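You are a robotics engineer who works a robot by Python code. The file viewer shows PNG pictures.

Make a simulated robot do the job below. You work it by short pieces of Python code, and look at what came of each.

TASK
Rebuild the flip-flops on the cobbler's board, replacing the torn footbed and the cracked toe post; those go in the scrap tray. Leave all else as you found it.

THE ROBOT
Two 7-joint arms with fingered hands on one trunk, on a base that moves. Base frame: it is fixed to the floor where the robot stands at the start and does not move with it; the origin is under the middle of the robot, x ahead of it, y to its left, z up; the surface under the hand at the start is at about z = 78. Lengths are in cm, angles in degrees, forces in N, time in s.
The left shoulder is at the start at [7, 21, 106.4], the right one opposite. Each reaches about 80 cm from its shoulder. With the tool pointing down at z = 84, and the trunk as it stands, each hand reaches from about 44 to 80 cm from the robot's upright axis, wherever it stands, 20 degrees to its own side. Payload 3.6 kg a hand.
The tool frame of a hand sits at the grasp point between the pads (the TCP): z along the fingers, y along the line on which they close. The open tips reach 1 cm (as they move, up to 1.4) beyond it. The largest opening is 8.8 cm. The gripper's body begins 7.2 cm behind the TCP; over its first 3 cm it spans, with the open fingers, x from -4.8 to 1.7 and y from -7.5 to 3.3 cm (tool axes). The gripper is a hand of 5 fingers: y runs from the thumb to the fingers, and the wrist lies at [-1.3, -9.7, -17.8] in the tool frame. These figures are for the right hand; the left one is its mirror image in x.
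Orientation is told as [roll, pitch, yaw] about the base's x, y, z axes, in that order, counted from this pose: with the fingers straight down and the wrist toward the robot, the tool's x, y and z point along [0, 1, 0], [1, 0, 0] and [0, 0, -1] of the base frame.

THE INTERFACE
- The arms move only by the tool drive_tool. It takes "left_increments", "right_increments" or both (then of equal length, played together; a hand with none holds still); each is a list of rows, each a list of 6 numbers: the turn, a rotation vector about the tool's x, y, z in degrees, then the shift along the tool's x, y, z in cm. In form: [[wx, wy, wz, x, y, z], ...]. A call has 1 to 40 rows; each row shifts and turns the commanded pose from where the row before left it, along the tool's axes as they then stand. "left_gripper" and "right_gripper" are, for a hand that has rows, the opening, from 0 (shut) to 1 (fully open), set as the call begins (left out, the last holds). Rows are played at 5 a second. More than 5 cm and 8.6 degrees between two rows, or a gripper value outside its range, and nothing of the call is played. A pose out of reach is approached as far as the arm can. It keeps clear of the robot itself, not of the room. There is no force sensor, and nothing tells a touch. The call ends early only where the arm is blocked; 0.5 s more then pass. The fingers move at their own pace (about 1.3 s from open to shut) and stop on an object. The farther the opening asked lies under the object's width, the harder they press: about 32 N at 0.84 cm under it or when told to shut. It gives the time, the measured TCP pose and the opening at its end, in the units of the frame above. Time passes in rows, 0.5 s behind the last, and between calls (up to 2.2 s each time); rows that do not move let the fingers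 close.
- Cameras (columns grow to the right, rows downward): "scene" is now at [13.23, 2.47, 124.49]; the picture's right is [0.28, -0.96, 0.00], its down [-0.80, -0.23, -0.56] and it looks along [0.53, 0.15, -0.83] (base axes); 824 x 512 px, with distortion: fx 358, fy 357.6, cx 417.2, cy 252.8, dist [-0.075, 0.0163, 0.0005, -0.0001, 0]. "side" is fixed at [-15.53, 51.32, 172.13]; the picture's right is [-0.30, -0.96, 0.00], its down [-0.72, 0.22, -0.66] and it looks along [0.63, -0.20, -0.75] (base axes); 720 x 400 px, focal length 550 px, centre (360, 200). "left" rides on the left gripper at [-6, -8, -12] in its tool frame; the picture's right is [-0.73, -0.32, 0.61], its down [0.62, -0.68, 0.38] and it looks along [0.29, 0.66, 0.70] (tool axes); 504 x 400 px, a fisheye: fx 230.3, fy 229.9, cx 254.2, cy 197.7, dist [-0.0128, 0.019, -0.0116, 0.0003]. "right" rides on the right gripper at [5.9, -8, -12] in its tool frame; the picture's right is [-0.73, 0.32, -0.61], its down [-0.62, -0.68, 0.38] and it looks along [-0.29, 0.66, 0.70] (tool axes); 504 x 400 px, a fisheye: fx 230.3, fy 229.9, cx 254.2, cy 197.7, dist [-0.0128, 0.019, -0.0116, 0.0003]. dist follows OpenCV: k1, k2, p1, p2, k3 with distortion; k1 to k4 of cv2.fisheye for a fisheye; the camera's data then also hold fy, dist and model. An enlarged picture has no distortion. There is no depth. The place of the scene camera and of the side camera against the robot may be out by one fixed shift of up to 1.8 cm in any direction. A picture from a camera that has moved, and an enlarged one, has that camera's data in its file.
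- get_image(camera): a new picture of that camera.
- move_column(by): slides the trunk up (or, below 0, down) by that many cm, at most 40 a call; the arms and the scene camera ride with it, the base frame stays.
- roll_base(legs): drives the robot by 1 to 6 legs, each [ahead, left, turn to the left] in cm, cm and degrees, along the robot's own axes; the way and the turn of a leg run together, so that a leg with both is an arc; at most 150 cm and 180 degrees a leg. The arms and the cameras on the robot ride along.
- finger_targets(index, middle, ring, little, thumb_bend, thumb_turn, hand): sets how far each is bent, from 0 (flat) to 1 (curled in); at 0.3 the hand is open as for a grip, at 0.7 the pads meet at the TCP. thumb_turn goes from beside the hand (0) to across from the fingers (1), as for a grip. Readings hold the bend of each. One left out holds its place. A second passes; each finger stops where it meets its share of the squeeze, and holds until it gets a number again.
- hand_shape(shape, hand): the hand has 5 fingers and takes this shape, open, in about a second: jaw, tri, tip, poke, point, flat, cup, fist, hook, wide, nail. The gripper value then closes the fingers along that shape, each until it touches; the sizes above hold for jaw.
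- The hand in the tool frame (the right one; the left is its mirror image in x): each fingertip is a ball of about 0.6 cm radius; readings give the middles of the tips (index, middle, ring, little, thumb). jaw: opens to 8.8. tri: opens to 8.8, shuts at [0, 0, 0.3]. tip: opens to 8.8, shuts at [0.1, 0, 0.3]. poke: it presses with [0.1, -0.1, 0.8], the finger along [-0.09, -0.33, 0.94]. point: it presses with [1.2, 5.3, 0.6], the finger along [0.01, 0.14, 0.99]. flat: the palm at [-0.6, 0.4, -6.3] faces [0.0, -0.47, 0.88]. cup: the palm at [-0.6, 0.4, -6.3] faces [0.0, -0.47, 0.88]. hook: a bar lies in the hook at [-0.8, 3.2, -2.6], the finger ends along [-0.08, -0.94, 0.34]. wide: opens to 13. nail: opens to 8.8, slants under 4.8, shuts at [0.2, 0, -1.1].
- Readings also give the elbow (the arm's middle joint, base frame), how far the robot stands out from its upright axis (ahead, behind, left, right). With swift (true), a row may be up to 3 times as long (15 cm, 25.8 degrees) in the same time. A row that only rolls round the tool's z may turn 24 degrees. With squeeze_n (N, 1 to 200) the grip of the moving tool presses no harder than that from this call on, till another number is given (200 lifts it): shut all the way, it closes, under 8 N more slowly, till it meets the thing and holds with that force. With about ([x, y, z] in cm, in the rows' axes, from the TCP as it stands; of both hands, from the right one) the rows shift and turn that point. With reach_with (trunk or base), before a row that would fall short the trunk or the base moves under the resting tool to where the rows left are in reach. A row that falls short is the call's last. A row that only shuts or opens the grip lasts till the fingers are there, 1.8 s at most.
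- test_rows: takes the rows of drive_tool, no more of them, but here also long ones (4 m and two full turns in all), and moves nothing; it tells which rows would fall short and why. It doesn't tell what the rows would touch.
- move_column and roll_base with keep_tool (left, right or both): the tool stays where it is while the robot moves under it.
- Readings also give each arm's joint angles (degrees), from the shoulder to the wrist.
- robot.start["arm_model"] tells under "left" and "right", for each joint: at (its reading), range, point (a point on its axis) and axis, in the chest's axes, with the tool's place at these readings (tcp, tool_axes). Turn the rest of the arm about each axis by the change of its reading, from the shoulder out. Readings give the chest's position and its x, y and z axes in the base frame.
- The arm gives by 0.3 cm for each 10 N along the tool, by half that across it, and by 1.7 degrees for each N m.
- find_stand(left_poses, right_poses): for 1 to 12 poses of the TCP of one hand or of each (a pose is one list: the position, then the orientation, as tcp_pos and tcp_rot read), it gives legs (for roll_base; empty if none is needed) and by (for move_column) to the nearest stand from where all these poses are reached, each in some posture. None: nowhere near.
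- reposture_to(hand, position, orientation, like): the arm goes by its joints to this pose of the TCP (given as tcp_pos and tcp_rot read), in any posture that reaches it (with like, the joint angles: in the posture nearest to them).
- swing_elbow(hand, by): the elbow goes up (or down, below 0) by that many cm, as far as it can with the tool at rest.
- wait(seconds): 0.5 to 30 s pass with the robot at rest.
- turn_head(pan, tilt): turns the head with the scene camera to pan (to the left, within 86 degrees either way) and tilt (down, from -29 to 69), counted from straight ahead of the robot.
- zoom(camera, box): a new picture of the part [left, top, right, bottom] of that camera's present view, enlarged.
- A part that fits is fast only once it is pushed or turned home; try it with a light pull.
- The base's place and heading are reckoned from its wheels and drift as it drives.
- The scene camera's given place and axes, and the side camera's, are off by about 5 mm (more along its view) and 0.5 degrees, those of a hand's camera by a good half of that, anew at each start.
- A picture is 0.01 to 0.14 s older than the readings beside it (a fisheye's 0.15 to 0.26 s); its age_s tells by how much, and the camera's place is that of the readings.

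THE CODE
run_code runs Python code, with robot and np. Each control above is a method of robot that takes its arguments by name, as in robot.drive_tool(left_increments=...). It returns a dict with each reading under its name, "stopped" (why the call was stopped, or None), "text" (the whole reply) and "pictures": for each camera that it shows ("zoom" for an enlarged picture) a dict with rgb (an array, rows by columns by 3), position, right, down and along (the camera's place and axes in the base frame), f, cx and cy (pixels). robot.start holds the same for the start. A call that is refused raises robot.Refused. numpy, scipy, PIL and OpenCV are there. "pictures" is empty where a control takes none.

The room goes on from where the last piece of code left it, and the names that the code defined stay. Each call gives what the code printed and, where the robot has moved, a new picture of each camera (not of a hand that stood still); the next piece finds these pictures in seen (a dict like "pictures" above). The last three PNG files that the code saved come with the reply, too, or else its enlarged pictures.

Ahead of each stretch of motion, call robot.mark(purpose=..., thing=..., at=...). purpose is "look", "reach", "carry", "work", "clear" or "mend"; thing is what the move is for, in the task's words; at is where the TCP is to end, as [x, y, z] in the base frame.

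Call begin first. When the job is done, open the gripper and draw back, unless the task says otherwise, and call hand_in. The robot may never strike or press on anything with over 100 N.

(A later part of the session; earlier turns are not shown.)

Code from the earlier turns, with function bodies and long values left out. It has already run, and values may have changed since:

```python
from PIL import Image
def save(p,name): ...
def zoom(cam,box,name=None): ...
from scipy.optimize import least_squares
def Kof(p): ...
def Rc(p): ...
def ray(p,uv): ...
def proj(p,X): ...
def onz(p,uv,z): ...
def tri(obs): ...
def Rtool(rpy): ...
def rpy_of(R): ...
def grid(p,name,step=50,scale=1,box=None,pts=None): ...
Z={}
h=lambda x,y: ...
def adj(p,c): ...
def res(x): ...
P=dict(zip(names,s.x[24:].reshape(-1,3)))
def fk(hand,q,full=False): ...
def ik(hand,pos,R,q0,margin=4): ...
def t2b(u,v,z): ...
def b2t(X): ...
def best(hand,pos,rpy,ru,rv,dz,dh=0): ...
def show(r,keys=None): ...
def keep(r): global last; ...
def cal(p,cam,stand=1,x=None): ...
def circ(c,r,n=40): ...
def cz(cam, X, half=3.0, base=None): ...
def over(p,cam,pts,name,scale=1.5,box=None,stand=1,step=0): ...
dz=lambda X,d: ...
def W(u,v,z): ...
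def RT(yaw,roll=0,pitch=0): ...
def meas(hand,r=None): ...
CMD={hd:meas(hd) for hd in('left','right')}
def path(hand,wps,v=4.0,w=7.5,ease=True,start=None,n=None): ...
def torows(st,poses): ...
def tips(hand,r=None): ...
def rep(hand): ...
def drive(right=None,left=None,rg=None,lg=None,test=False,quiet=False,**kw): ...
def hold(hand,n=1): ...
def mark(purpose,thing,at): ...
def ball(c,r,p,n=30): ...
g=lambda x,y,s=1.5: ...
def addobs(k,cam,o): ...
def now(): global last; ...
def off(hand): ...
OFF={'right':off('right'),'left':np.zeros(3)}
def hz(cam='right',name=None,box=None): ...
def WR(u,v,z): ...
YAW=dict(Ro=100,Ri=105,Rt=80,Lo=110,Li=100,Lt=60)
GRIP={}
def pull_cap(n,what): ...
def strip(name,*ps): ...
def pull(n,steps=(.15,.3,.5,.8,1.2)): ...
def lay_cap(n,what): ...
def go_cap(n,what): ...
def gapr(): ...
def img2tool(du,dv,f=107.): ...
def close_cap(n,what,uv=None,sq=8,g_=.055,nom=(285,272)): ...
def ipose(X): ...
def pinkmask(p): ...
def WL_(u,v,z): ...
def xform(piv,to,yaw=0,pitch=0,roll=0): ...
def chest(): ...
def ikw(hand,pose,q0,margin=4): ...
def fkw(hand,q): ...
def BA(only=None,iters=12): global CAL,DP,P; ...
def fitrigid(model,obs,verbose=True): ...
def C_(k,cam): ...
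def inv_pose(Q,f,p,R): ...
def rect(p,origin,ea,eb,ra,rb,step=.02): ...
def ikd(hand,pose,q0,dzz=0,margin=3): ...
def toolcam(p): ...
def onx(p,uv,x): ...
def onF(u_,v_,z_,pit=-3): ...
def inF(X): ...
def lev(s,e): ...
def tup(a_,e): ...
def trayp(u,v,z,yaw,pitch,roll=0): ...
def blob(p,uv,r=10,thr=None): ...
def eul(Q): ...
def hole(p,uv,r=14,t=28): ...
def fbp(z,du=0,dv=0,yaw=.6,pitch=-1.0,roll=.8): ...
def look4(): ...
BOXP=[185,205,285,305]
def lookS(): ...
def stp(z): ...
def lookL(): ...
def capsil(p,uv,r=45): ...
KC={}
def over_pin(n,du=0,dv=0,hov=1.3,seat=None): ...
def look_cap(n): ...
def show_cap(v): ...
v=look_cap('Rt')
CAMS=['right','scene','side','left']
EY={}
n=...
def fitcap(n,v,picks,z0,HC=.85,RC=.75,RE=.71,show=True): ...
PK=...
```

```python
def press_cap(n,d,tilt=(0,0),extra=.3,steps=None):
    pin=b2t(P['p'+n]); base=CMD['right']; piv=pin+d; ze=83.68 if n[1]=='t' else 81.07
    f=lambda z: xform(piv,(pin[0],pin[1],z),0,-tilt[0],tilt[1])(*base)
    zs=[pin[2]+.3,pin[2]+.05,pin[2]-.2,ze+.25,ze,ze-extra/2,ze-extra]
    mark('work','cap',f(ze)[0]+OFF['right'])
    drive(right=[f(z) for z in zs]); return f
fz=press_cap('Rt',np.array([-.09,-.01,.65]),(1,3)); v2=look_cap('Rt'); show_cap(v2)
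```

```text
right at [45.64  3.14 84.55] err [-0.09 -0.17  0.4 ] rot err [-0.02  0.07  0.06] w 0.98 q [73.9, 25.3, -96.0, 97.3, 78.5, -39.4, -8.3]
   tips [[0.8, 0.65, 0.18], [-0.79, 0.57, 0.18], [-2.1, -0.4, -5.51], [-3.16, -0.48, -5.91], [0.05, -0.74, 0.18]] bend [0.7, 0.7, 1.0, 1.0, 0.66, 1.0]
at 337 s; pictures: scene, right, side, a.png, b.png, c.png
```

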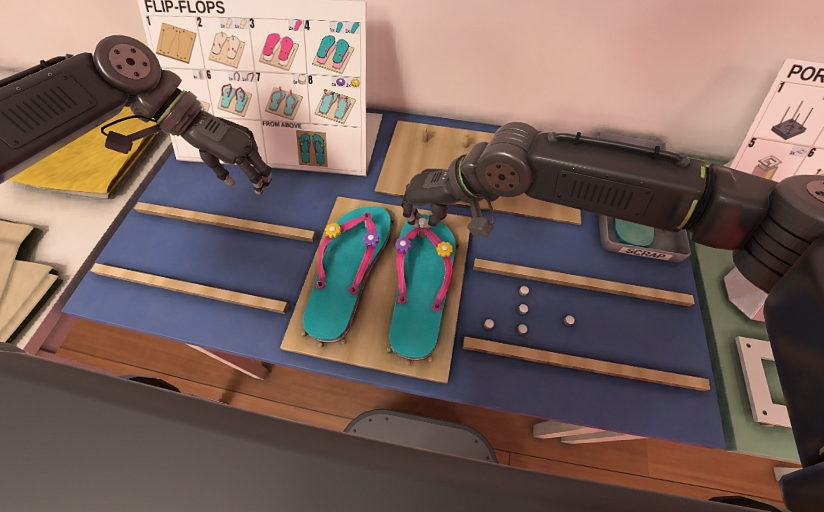

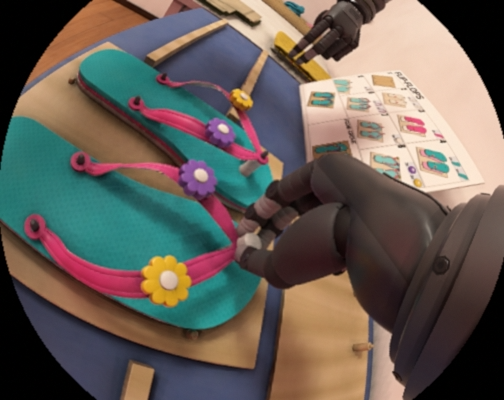

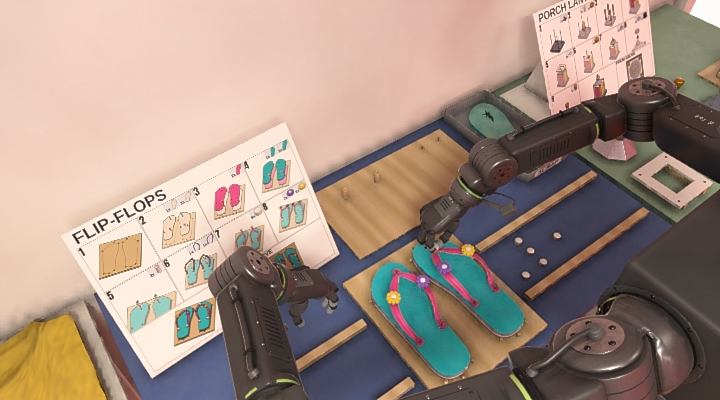

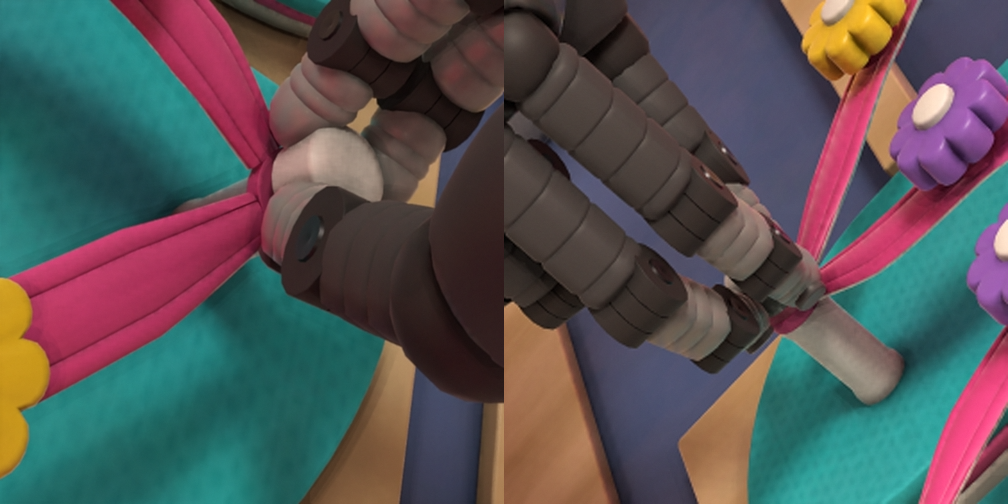

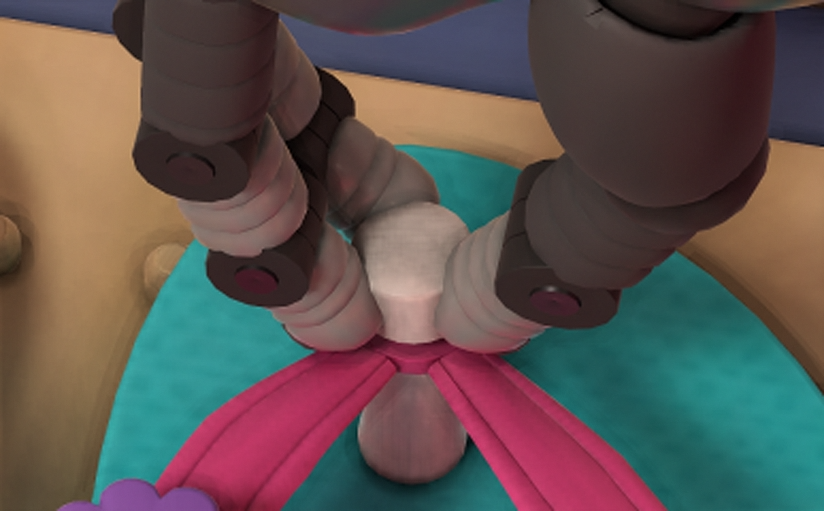

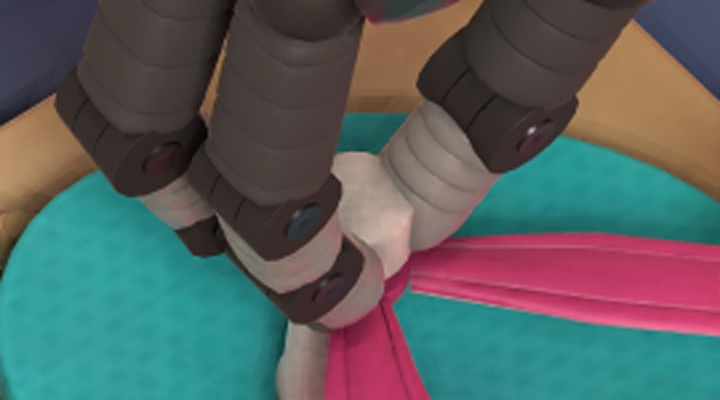

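```python
def leave_and_reach(prev,n,what,yaw=90):
    p,R=CMD['right']; c=b2t(p); mark('clear','cap',dz(p+OFF['right'],1.5))
    drive(right=[(dz(p,.15),R),(dz(p,.25),R),(dz(p,.7),R),(dz(p,1.8),R)],rg=.33,quiet=True); v=look_cap(prev)
    k=b2t(KC[n]); GK=W(k[0]+.21,k[1]+.11,78.62); Rk=RT(yaw); d=b2t(GK)[:2]-c[:2]; top=87.7 if prev[1]=='t' else 85.0
    return v,GK,Rk,c,d,top
p,R=CMD['right']; mark('clear','cap on the right toe pin',dz(p+OFF['right'],2))
drive(right=[(dz(p,.15),R),(dz(p,.25),R),(dz(p,.7),R),(dz(p,2),R)],rg=.33)
v3=look_cap('Rt'); show_cap(v3)
```

```text
right at [45.57  3.23 86.32] err [-0.15 -0.08  0.17] rot err [-0.02  0.07  0.06] w 2.88 q [75.4, 25.9, -94.9, 99.2, 79.0, -41.1, -6.9]
   tips [[0.71, 1.97, 0.36], [-0.72, 1.98, 0.43], [-2.12, -0.55, -4.67], [-3.1, -0.72, -5.16], [-0.02, -2.1, 0.26]] bend [0.57, 0.57, 0.95, 0.97, 0.57, 1.0]
at 338 s; pictures: scene, right, side, a.png, b.png, c.png
```

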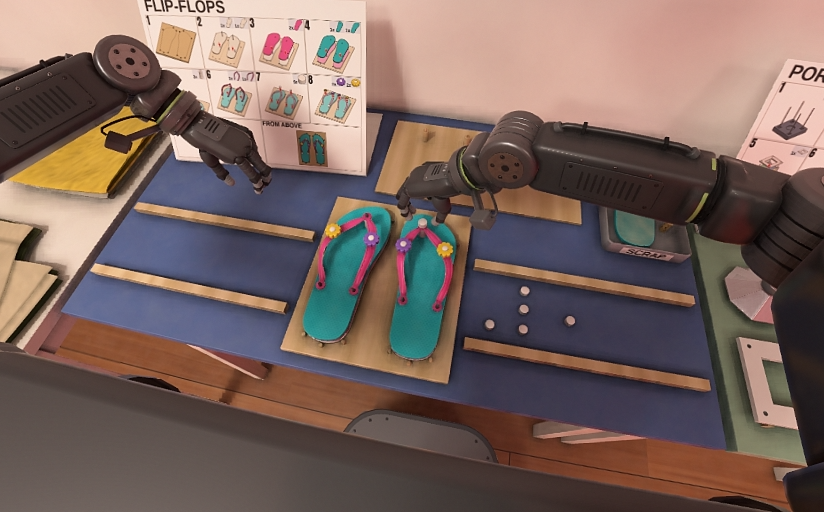

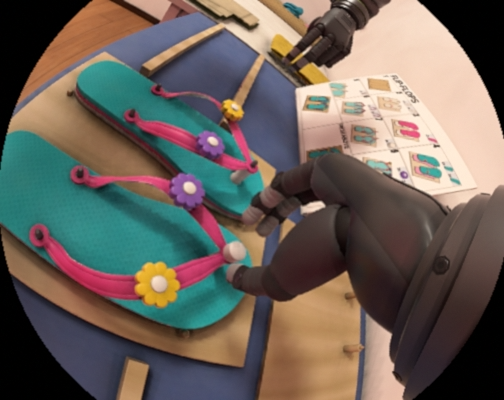

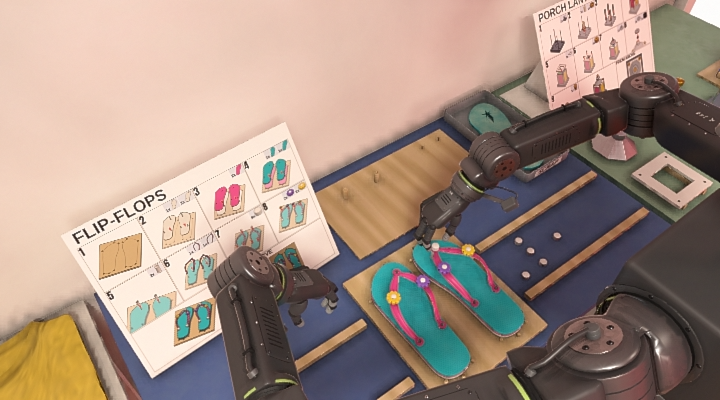

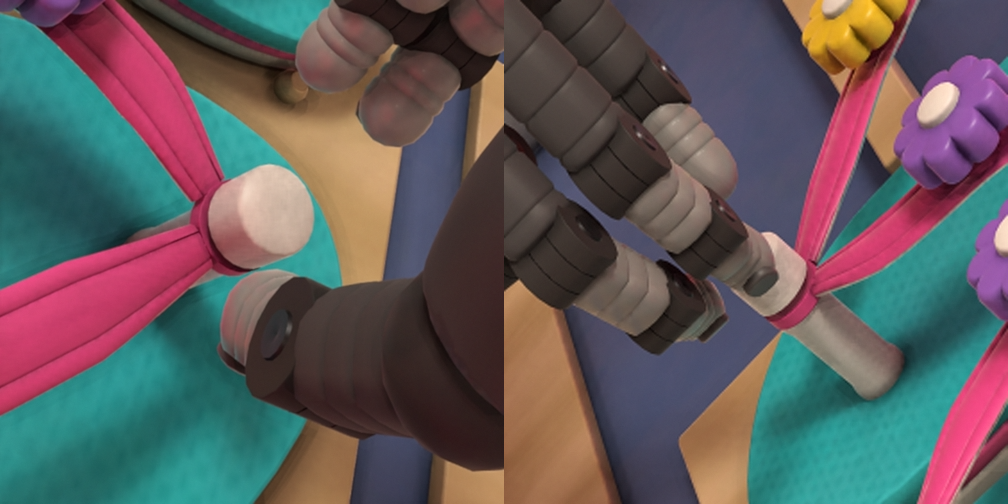

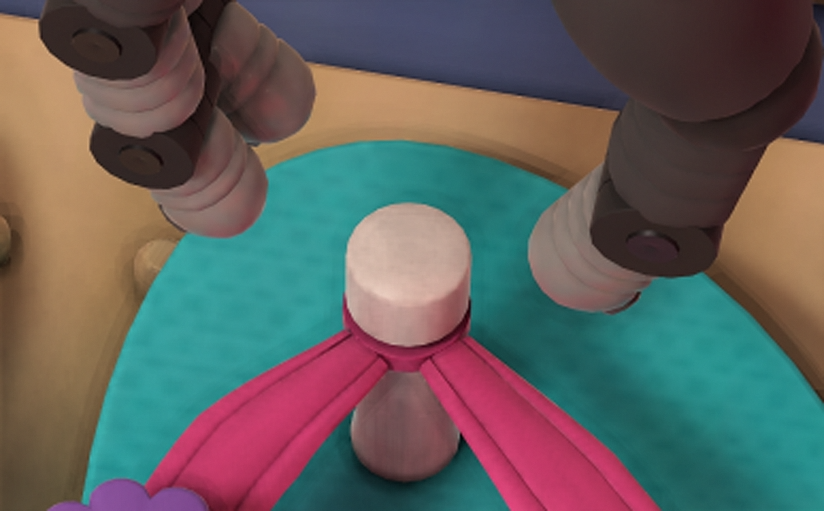

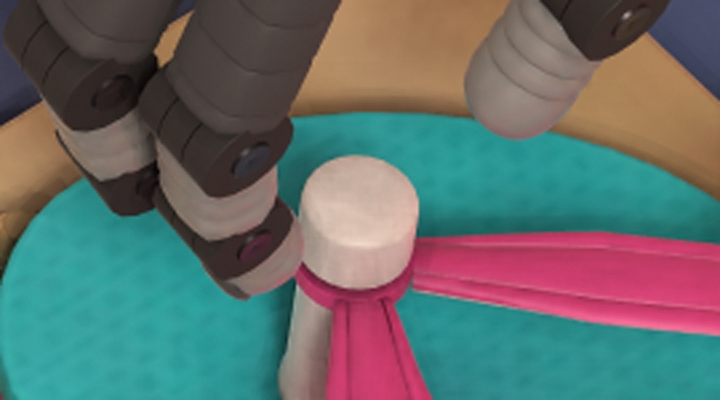

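```python
fitcap.__defaults__=(.9,.69,.71,True)
d=fitcap('Rt',v3,[(1,'t',[(408,202),(347,250),(471,252),(408,304),(365,215),(452,215)]),(1,'b',[(408,347),(370,338),(446,338)]),(1,'e',[(343,312),(471,315),(408,359),(365,346),(452,345)]),
 (2,'t',[(360,155),(301,200),(419,204),(360,248)]),(2,'b',[(358,289),(325,282),(392,281)]),
 (0,'t',[(270,164),(314,215),(285,257),(240,205)]),(0,'b',[(208,215),(216,250),(240,269)]),(0,'e',[(205,200),(199,225),(210,252)])],84.35)
print(list(Z.keys()))
```

```text
bottom - pin tip [-0.01 -0.05 -0.49] tilt(u,v) deg [-0.6  1.1] top [45.45  3.14 84.79] rms 0.76 cam [-0.18  0.08  0.03 -0.01 -0.01 -0.03  0.    0.  ]
['sA', 'sB', 'sC', 'sD', 'dA', 'dB', 'lA', 'lB', 'lC', 'rA', 'S', 'l1', 'l2', 's1', 's2A', 's2B', 's2C', 's2D', 's2E', 'l2A', 'l2D', 'r2A', 'r2C', 'd2A', 'r3A', 's3A', 'r3B', 'r4A', 's4', 's5', 'r5A', 's5A', 'rRi', 'sRo', 'rRiB', 'rRt', 'sLost', 'rLost', 'r6A', 'r6B', 'r6C', 'r6D', 'rLt', 'r7B', 'r7C', 'r7D', 'rLi', 'r8B', 'r8C', 'rLo', 'r9B', 'r9C', 'r9D', 'sL2', 'r10', 'r10B', 'r10C', 'r11', 's11', 'r12', 's12', 'l13', 'l13B', 'l13C', 's13', 's13B', 'l13D', 'rkRo', 'rkRt', 'rkLt', 'rkLi', 'rkLo', 'l14', 'r14', 'l15', 'l16', 'r16', 'l17', 'l18', 'l19', 'r19', 'l20', 'l21', 's21', 'l22', 's22', 'l23', 'r23', 'l24', 'r24', 's24', 'l25', 'r25', 'd25', 'r25B', 'r25C', 's25', 's25D', 'l26', 'r26', 's26', 's26B', 'l26D', 'l26S', 's27', 's27T', 'r28', 's28', 'r29', 'r30', 's30', 'd30', 'l30', 'l30B', 'r31', 'd31', 'now_scene', 'now_side', 'now_right', 'trayS', 'trayC', 'l_nf', 'C_nf', 'S_nf', 'l_nfz', 'pinC', 'pinS', 'pinR', 'rC', 'rS', 'rR', 'capC', 'capS', 'capR', 'p6C', 'p6S', 'p6L']
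at 338 s; pictures: t.png, a.png
```

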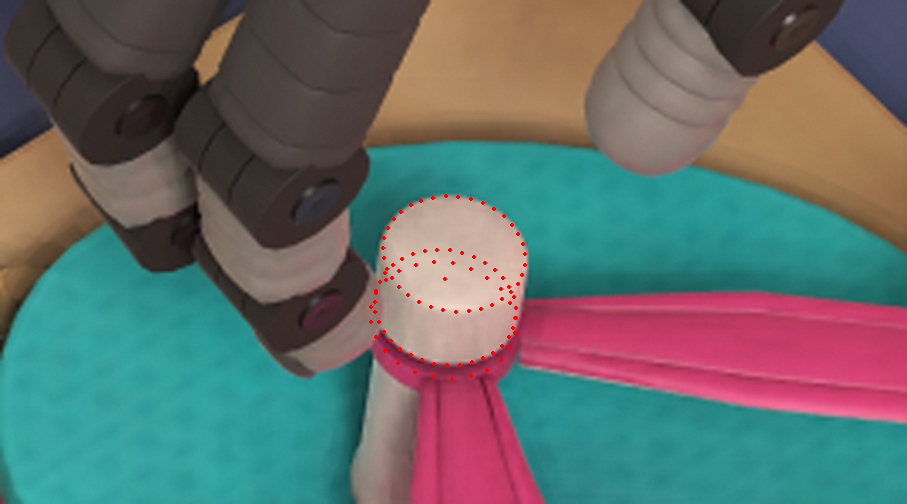

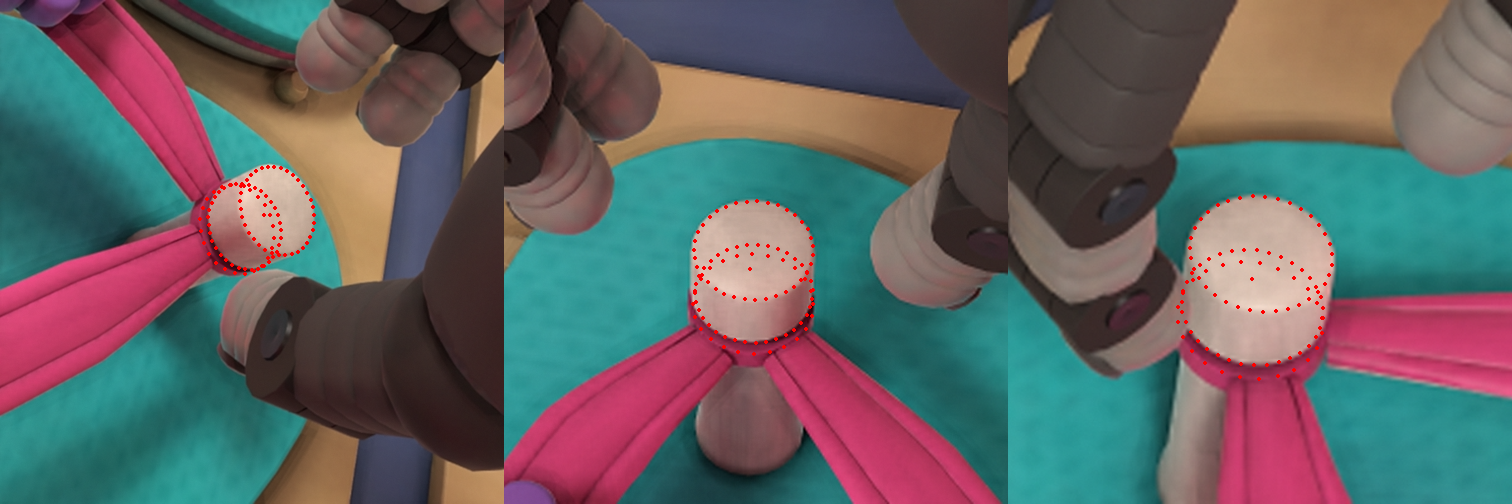

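```python
def reach_cap(n,what,yaw=90,top=85.0):
    c=b2t(CMD['right'][0]); k=b2t(KC[n]); GK=W(k[0]+.21,k[1]+.11,78.6); Rk=RT(yaw); d=b2t(GK)[:2]-c[:2]
    mark('reach',what,GK+OFF['right'])
    w=[(W(*(c[:2]+.12*d),top),None),(W(*(c[:2]+.72*d),top-.8),Rk),(dz(GK,2.2),Rk)]
    drive(right=path('right',w,v=3.8)+[(dz(GK,e),Rk) for e in(.95,.25,0)]); return hz()
WHAT={'Lt':'cap for the left toe pin','Li':'cap for the left inner pin','Lo':'cap for the left outer pin','Ri':'cap for the right inner pin','Ro':'cap for the right outer pin'}
n=reach_cap('Lt',WHAT['Lt'],top=87.6); save(n,'a.png')
```

```text
right at [ 39.31 -15.28  79.01] err [-0.08 -0.02  0.41] rot err [0. 0. 0.] w 2.9 q [66.3, 54.9, -98.2, 110.1, 93.8, -39.5, -45.9]
   tips [[0.71, 1.97, 0.36], [-0.74, 2.08, 0.33], [-2.12, -0.55, -4.67], [-3.1, -0.72, -5.16], [-0.02, -2.1, 0.26]] bend [0.57, 0.57, 0.95, 0.97, 0.56, 1.0]
at 341 s; pictures: scene, right, side, a.png
```

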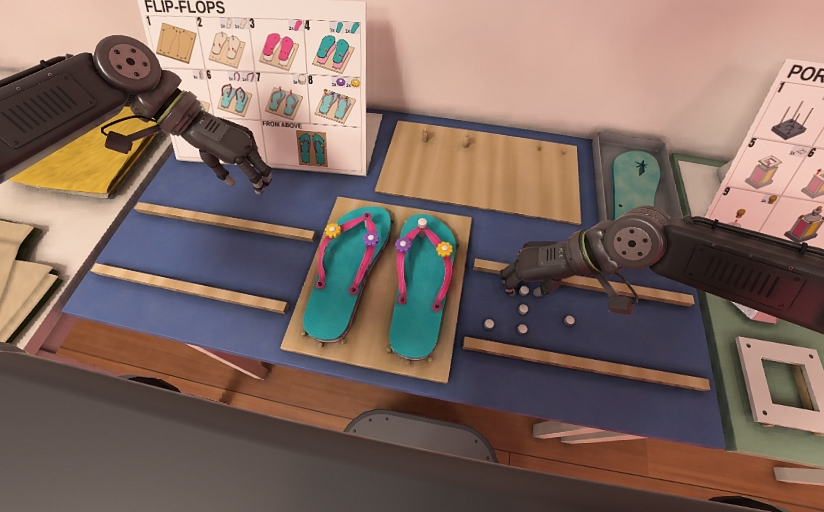

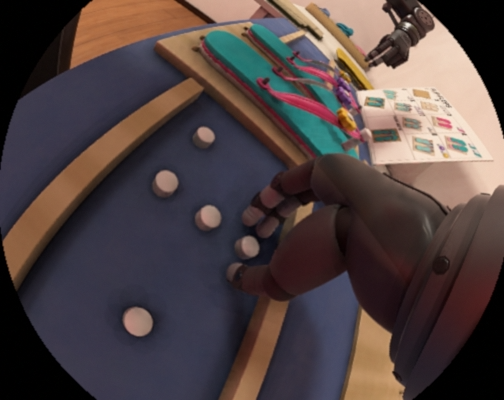

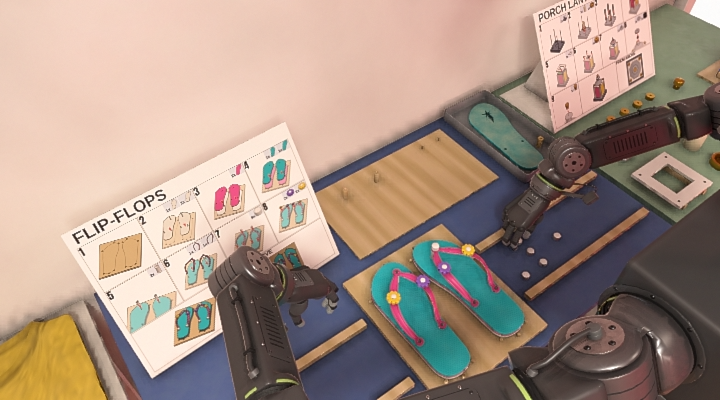

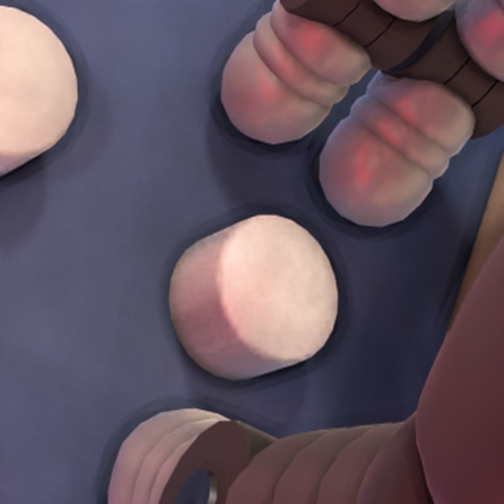

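```python
YW=dict(YAW); YW['Lt']=70
def take_and_hover(n,uv=None):
    p,R=CMD['right']; p=dz(p,.03)
    if uv is not None: p=p+R@img2tool(uv[0]-278,uv[1]-287)
    drive(right=[(p,R)]*5,rg=.055,squeeze_n=8); g_=gapr(); gp=hz()
    if g_<1.7: print('gap',g_); save(gp,'a.png'); return None
    pin=b2t(P['p'+n]); Rp=RT(YW[n]); zs=(83.68 if n[1]=='t' else 81.07)+.9-.13
    S=W(pin[0]+.22,pin[1]+.14,zs)-Rp@np.array([.06,-.04,0]); s=b2t(S); c=b2t(p); d=s[:2]-c[:2]
    top=87.6 if n[1]=='t' else 84.8
    mark('carry',WHAT[n],S+OFF['right'])
    w=[(dz(p,2.5),None),(W(*(c[:2]+.25*d),top-.6),None),(W(*(c[:2]+.9*d),top),Rp),(dz(S,2),Rp)]
    drive(right=path('right',w,v=3.7)+[(dz(S,1.25),Rp)])
    v=look_cap(n); show_cap(v); return v
v=take_and_hover('Lt')
```

```text
right at [ 39.25 -15.4   78.93] err [-0.14 -0.14  0.3 ] rot err [-0.1  0.   0. ] w 1.15 q [66.3, 54.9, -98.3, 110.1, 93.8, -39.5, -45.8]
   tips [[0.66, 0.93, 0.31], [-0.77, 0.88, 0.22], [-2.06, -0.55, -5.15], [-3.01, -0.58, -5.79], [-0.11, -1.0, 0.21]] bend [0.68, 0.68, 1.0, 1.0, 0.65, 1.0]
right at [45.68 12.98 85.99] err [-0.12 -0.03  0.29] rot err [-0.15  0.16 -0.1 ] w 0.9 q [75.5, 7.2, -95.6, 87.1, 65.8, -46.2, 16.7]
   tips [[0.66, 0.93, 0.31], [-0.71, 0.84, 0.18], [-2.11, -0.42, -5.43], [-3.05, -0.51, -5.93], [-0.11, -1.0, 0.21]] bend [0.69, 0.69, 1.0, 1.0, 0.66, 1.0]
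at 345 s; pictures: scene, right, side, a.png, b.png, c.png
```

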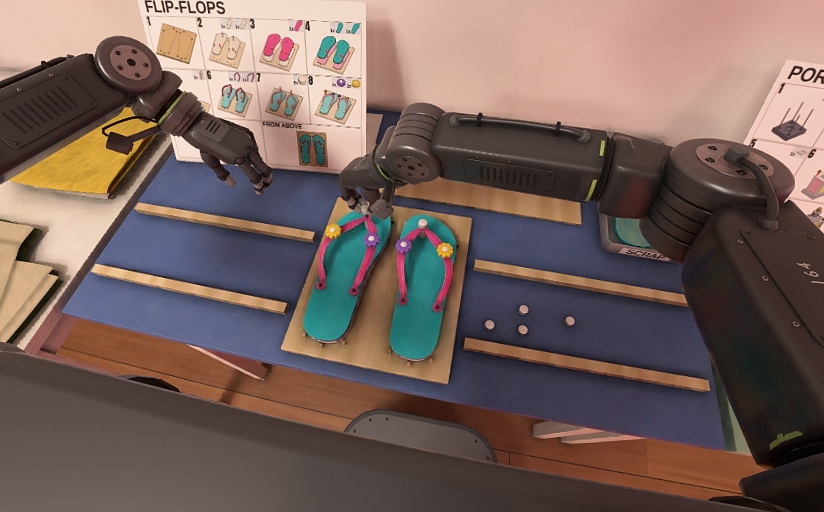

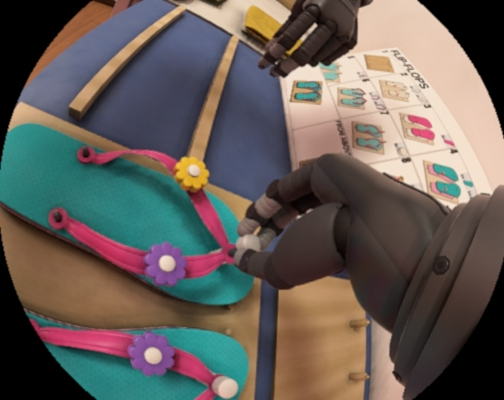

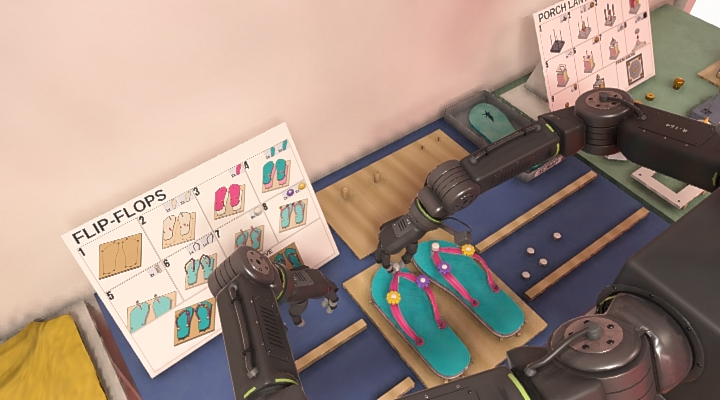

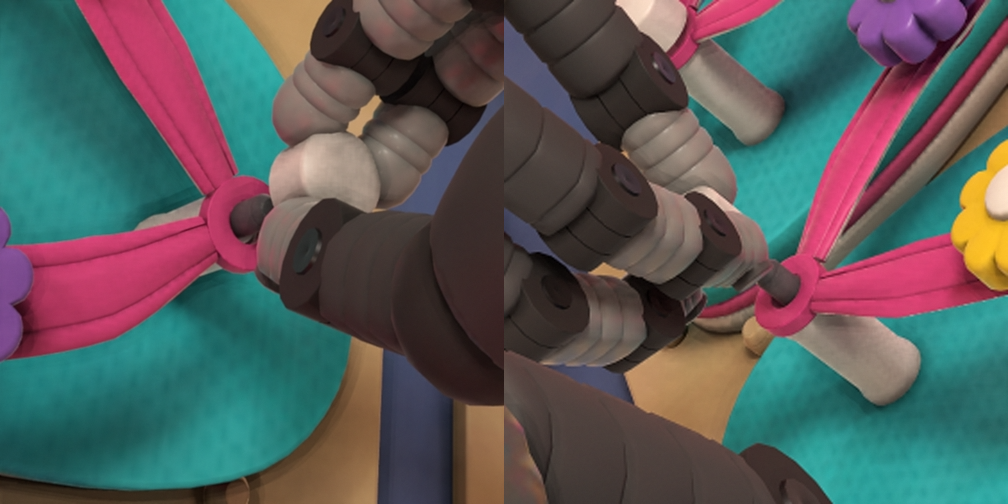

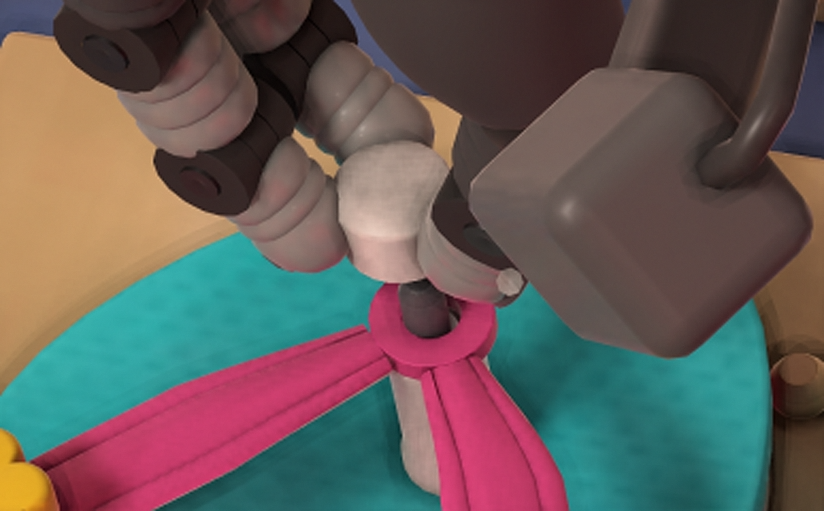

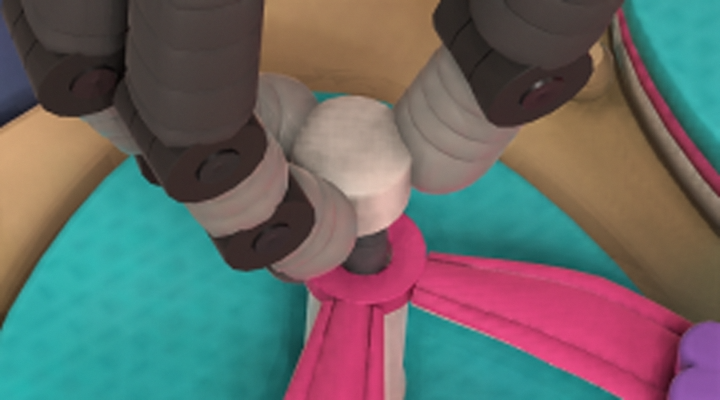

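```python
d=fitcap('Lt',v,[(1,'t',[(395,141),(338,185),(352,157),(435,152),(385,239),(352,226)]),(1,'b',[(398,283),(365,275),(352,260)]),(1,'e',[(369,316),(496,320),(432,366),(385,350),(478,352),(380,292)]),
 (2,'t',[(355,96),(320,104),(396,118),(411,155),(365,197),(395,184),(300,135)]),(2,'b',[(362,236),(390,226),(407,203)]),(2,'e',[(427,256),(370,303),(410,287),(330,293),(415,228)]),
 (0,'t',[(335,134),(365,148),(381,180),(376,208),(305,160),(306,188)]),(0,'b',[(270,180),(280,155)]),(0,'e',[(240,177),(216,194),(209,218),(220,250),(245,266)])],85.4)
```

```text
bottom - pin tip [0.2  0.09 0.67] tilt(u,v) deg [-1.3 -0.2] top [45.69 12.94 85.96] rms 0.81 cam [ 0.02  0.05  0.01 -0.02 -0.06 -0.04  0.    0.  ]
at 345 s; pictures: t.png, a.png
```

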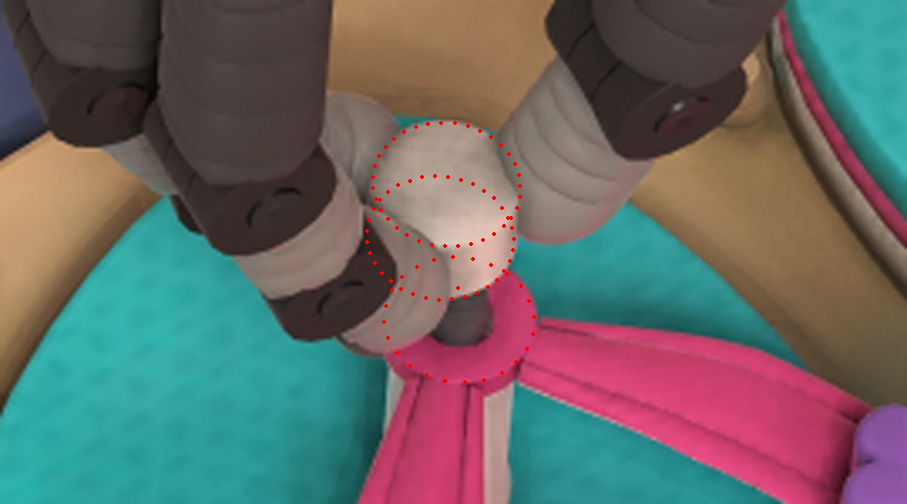

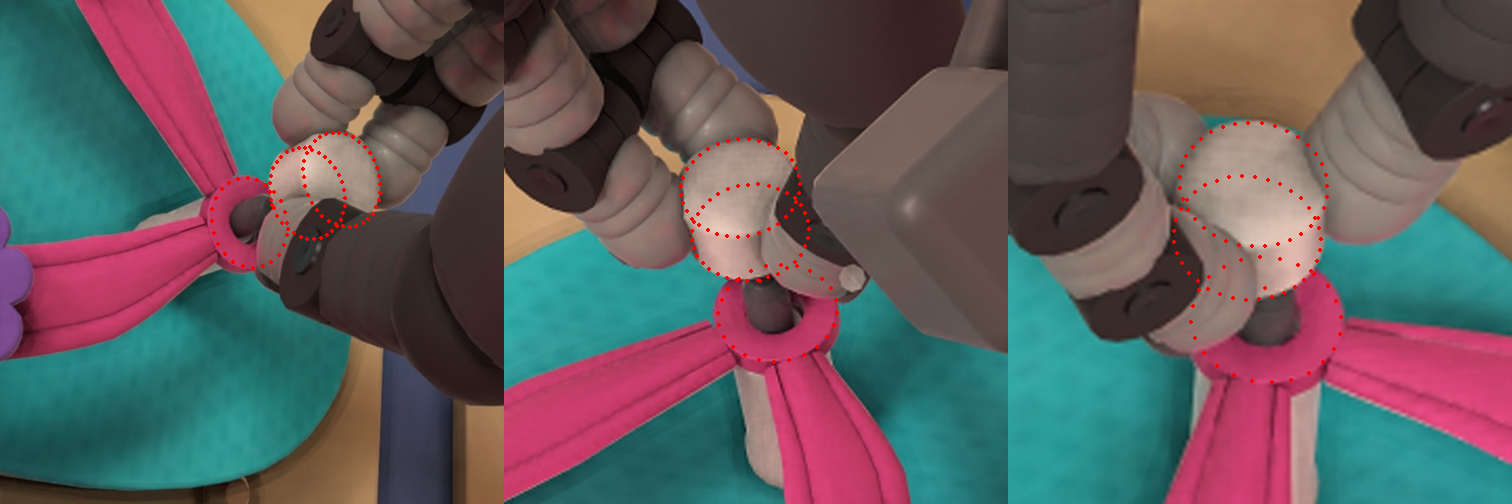

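```python
def set_cap(n,d,tilt=(0,0)):
    pin=b2t(P['p'+n]); base=CMD['right']; piv=pin+d; ze=83.68 if n[1]=='t' else 81.07
    f=lambda z: xform(piv,(pin[0],pin[1],z),0,-tilt[0],tilt[1])(*base)
    drive(right=[f(z) for z in(pin[2]+.35,pin[2]+.1,pin[2]-.15,ze+.35,ze+.18)])
    v=look_cap(n); show_cap(v); return v
v=set_cap('Lt',d+[.01,.02,0])
```

```text
right at [45.37 12.84 84.68] err [-0.22 -0.06  0.18] rot err [-0.15  0.16 -0.1 ] w 0.9 q [74.2, 7.2, -96.2, 86.7, 64.3, -45.3, 16.8]
   tips [[0.66, 0.93, 0.31], [-0.71, 0.84, 0.18], [-2.11, -0.42, -5.43], [-3.05, -0.51, -5.93], [-0.11, -1.0, 0.21]] bend [0.69, 0.69, 1.0, 1.0, 0.66, 1.0]
at 347 s; pictures: scene, right, side, a.png, b.png, c.png
```

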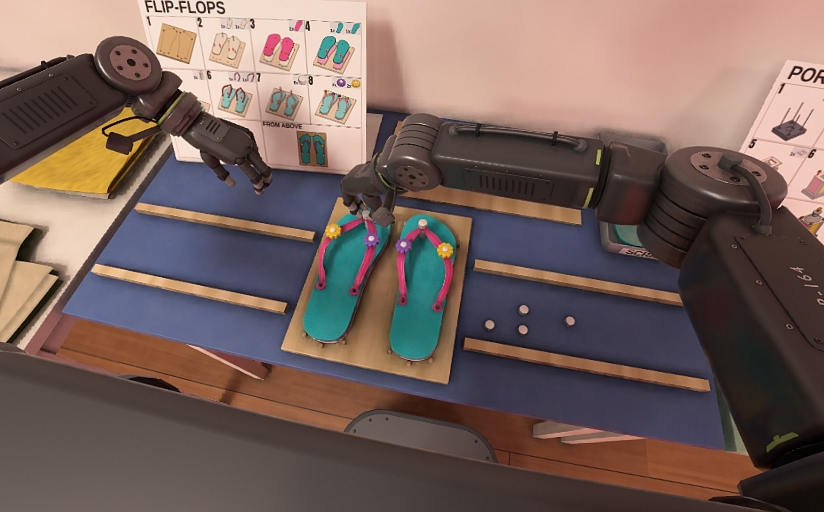

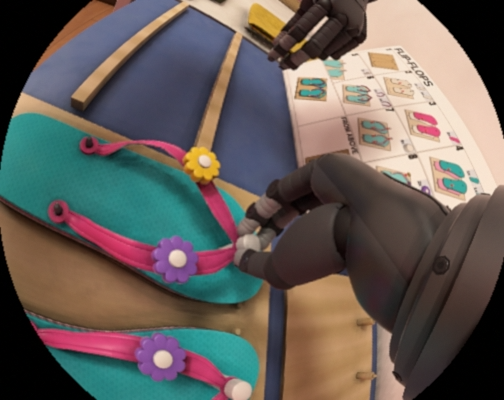

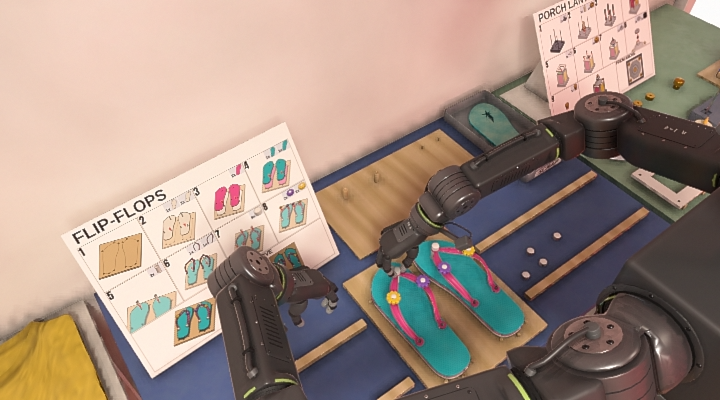

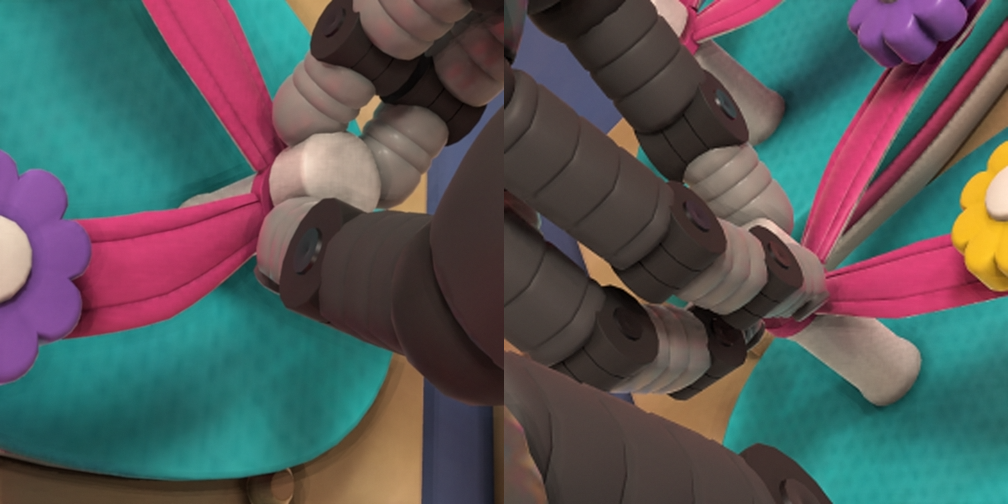

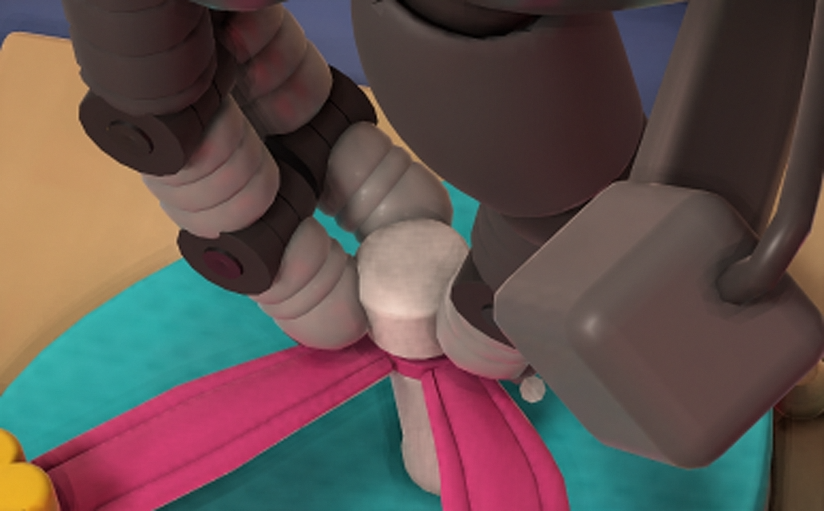

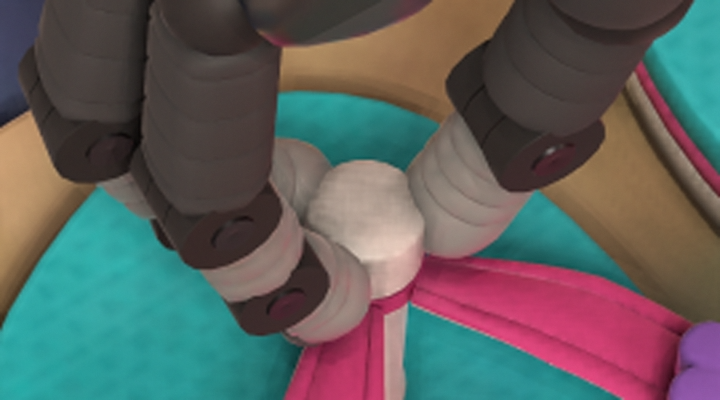

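```python
def let_go(what):
    p,R=CMD['right']; mark('clear',what,dz(p+OFF['right'],1.6))
    drive(right=[(p,R),(dz(p,.1),R),(dz(p,.6),R),(dz(p,1.6),R)],rg=.33,quiet=True)
let_go(WHAT['Lt']); n=reach_cap('Li',WHAT['Li'],top=87.8); w=look_cap('Lt'); strip('a.png',n,w[3]); save(w[1],'b.png')
```

```text
right at [ 35.82 -15.43  78.98] err [-0.26 -0.16  0.38] rot err [ 0.   0.3 -0.3] w 2.96 q [67.3, 58.0, -102.6, 116.9, 87.7, -36.1, -39.6]
   tips [[0.71, 2.05, 0.26], [-0.82, 2.05, 0.34], [-2.1, -0.5, -4.72], [-3.0, -0.68, -5.19], [0.02, -2.12, 0.26]] bend [0.57, 0.58, 0.95, 0.96, 0.56, 1.0]
at 352 s; pictures: scene, right, side, a.png, b.png
```

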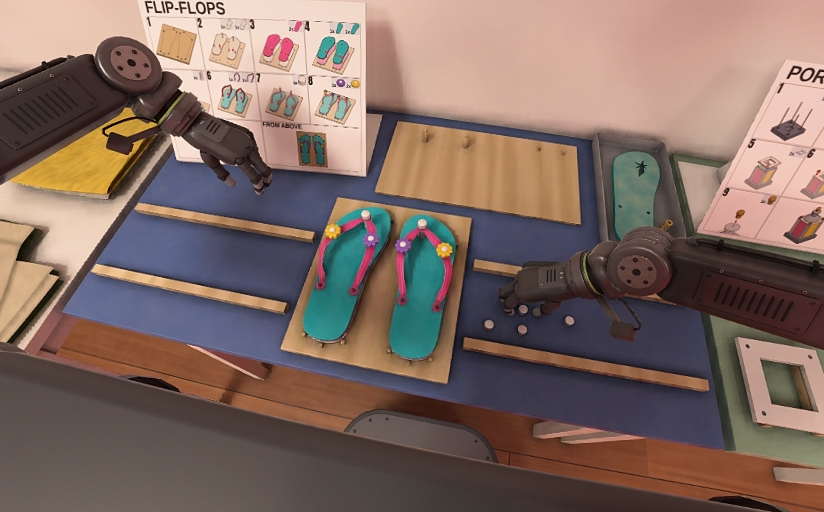

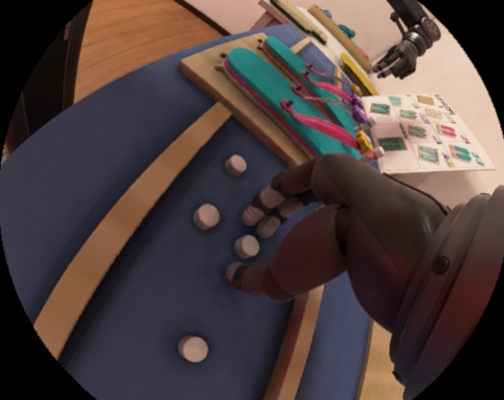

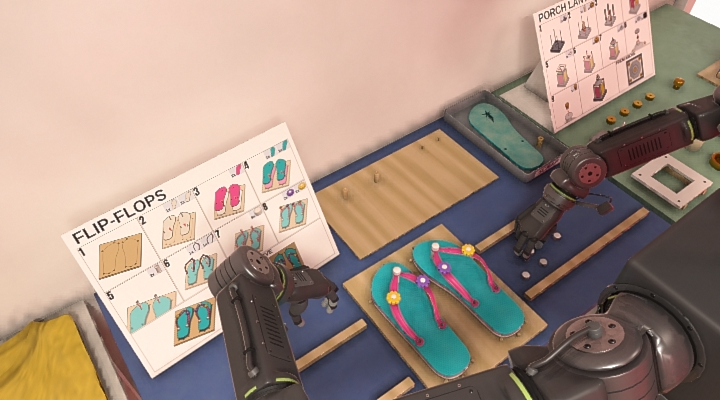

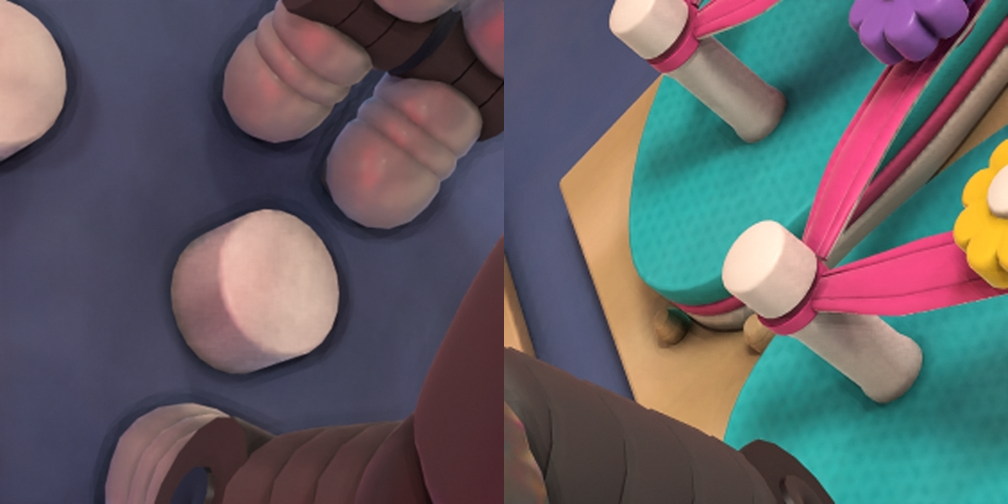

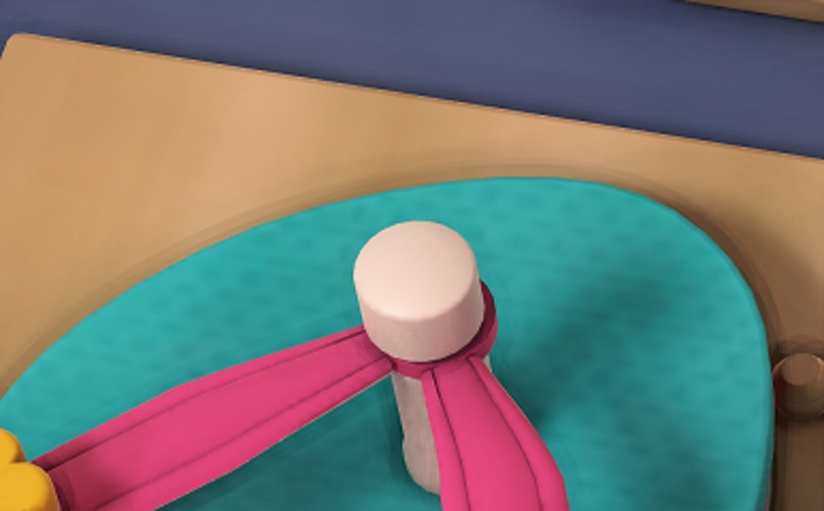

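```python
v=take_and_hover('Li')
```

```text
right at [ 35.9  -15.42  79.03] err [-0.18 -0.16  0.4 ] rot err [ 0.   0.3 -0.3] w 1.19 q [67.2, 57.9, -102.6, 116.8, 87.7, -36.0, -39.6]
   tips [[0.67, 1.07, 0.3], [-0.63, 1.1, 0.29], [-2.08, -0.61, -5.22], [-3.05, -0.7, -5.66], [0.09, -0.86, 0.09]] bend [0.66, 0.66, 1.0, 1.0, 0.65, 1.0]
right at [32.95 12.27 83.32] err [-0.21  0.06  0.23] rot err [ 0.02 -0.1  -0.3 ] w 1.19 q [71.8, 9.7, -99.7, 102.1, 72.9, -44.9, -5.7]
   tips [[0.7, 0.98, 0.28], [-0.69, 0.97, 0.35], [-2.11, -0.49, -5.47], [-3.08, -0.53, -5.93], [0.09, -0.86, 0.09]] bend [0.67, 0.67, 1.0, 1.0, 0.65, 1.0]
at 356 s; pictures: scene, right, side, a.png, b.png, c.png
```

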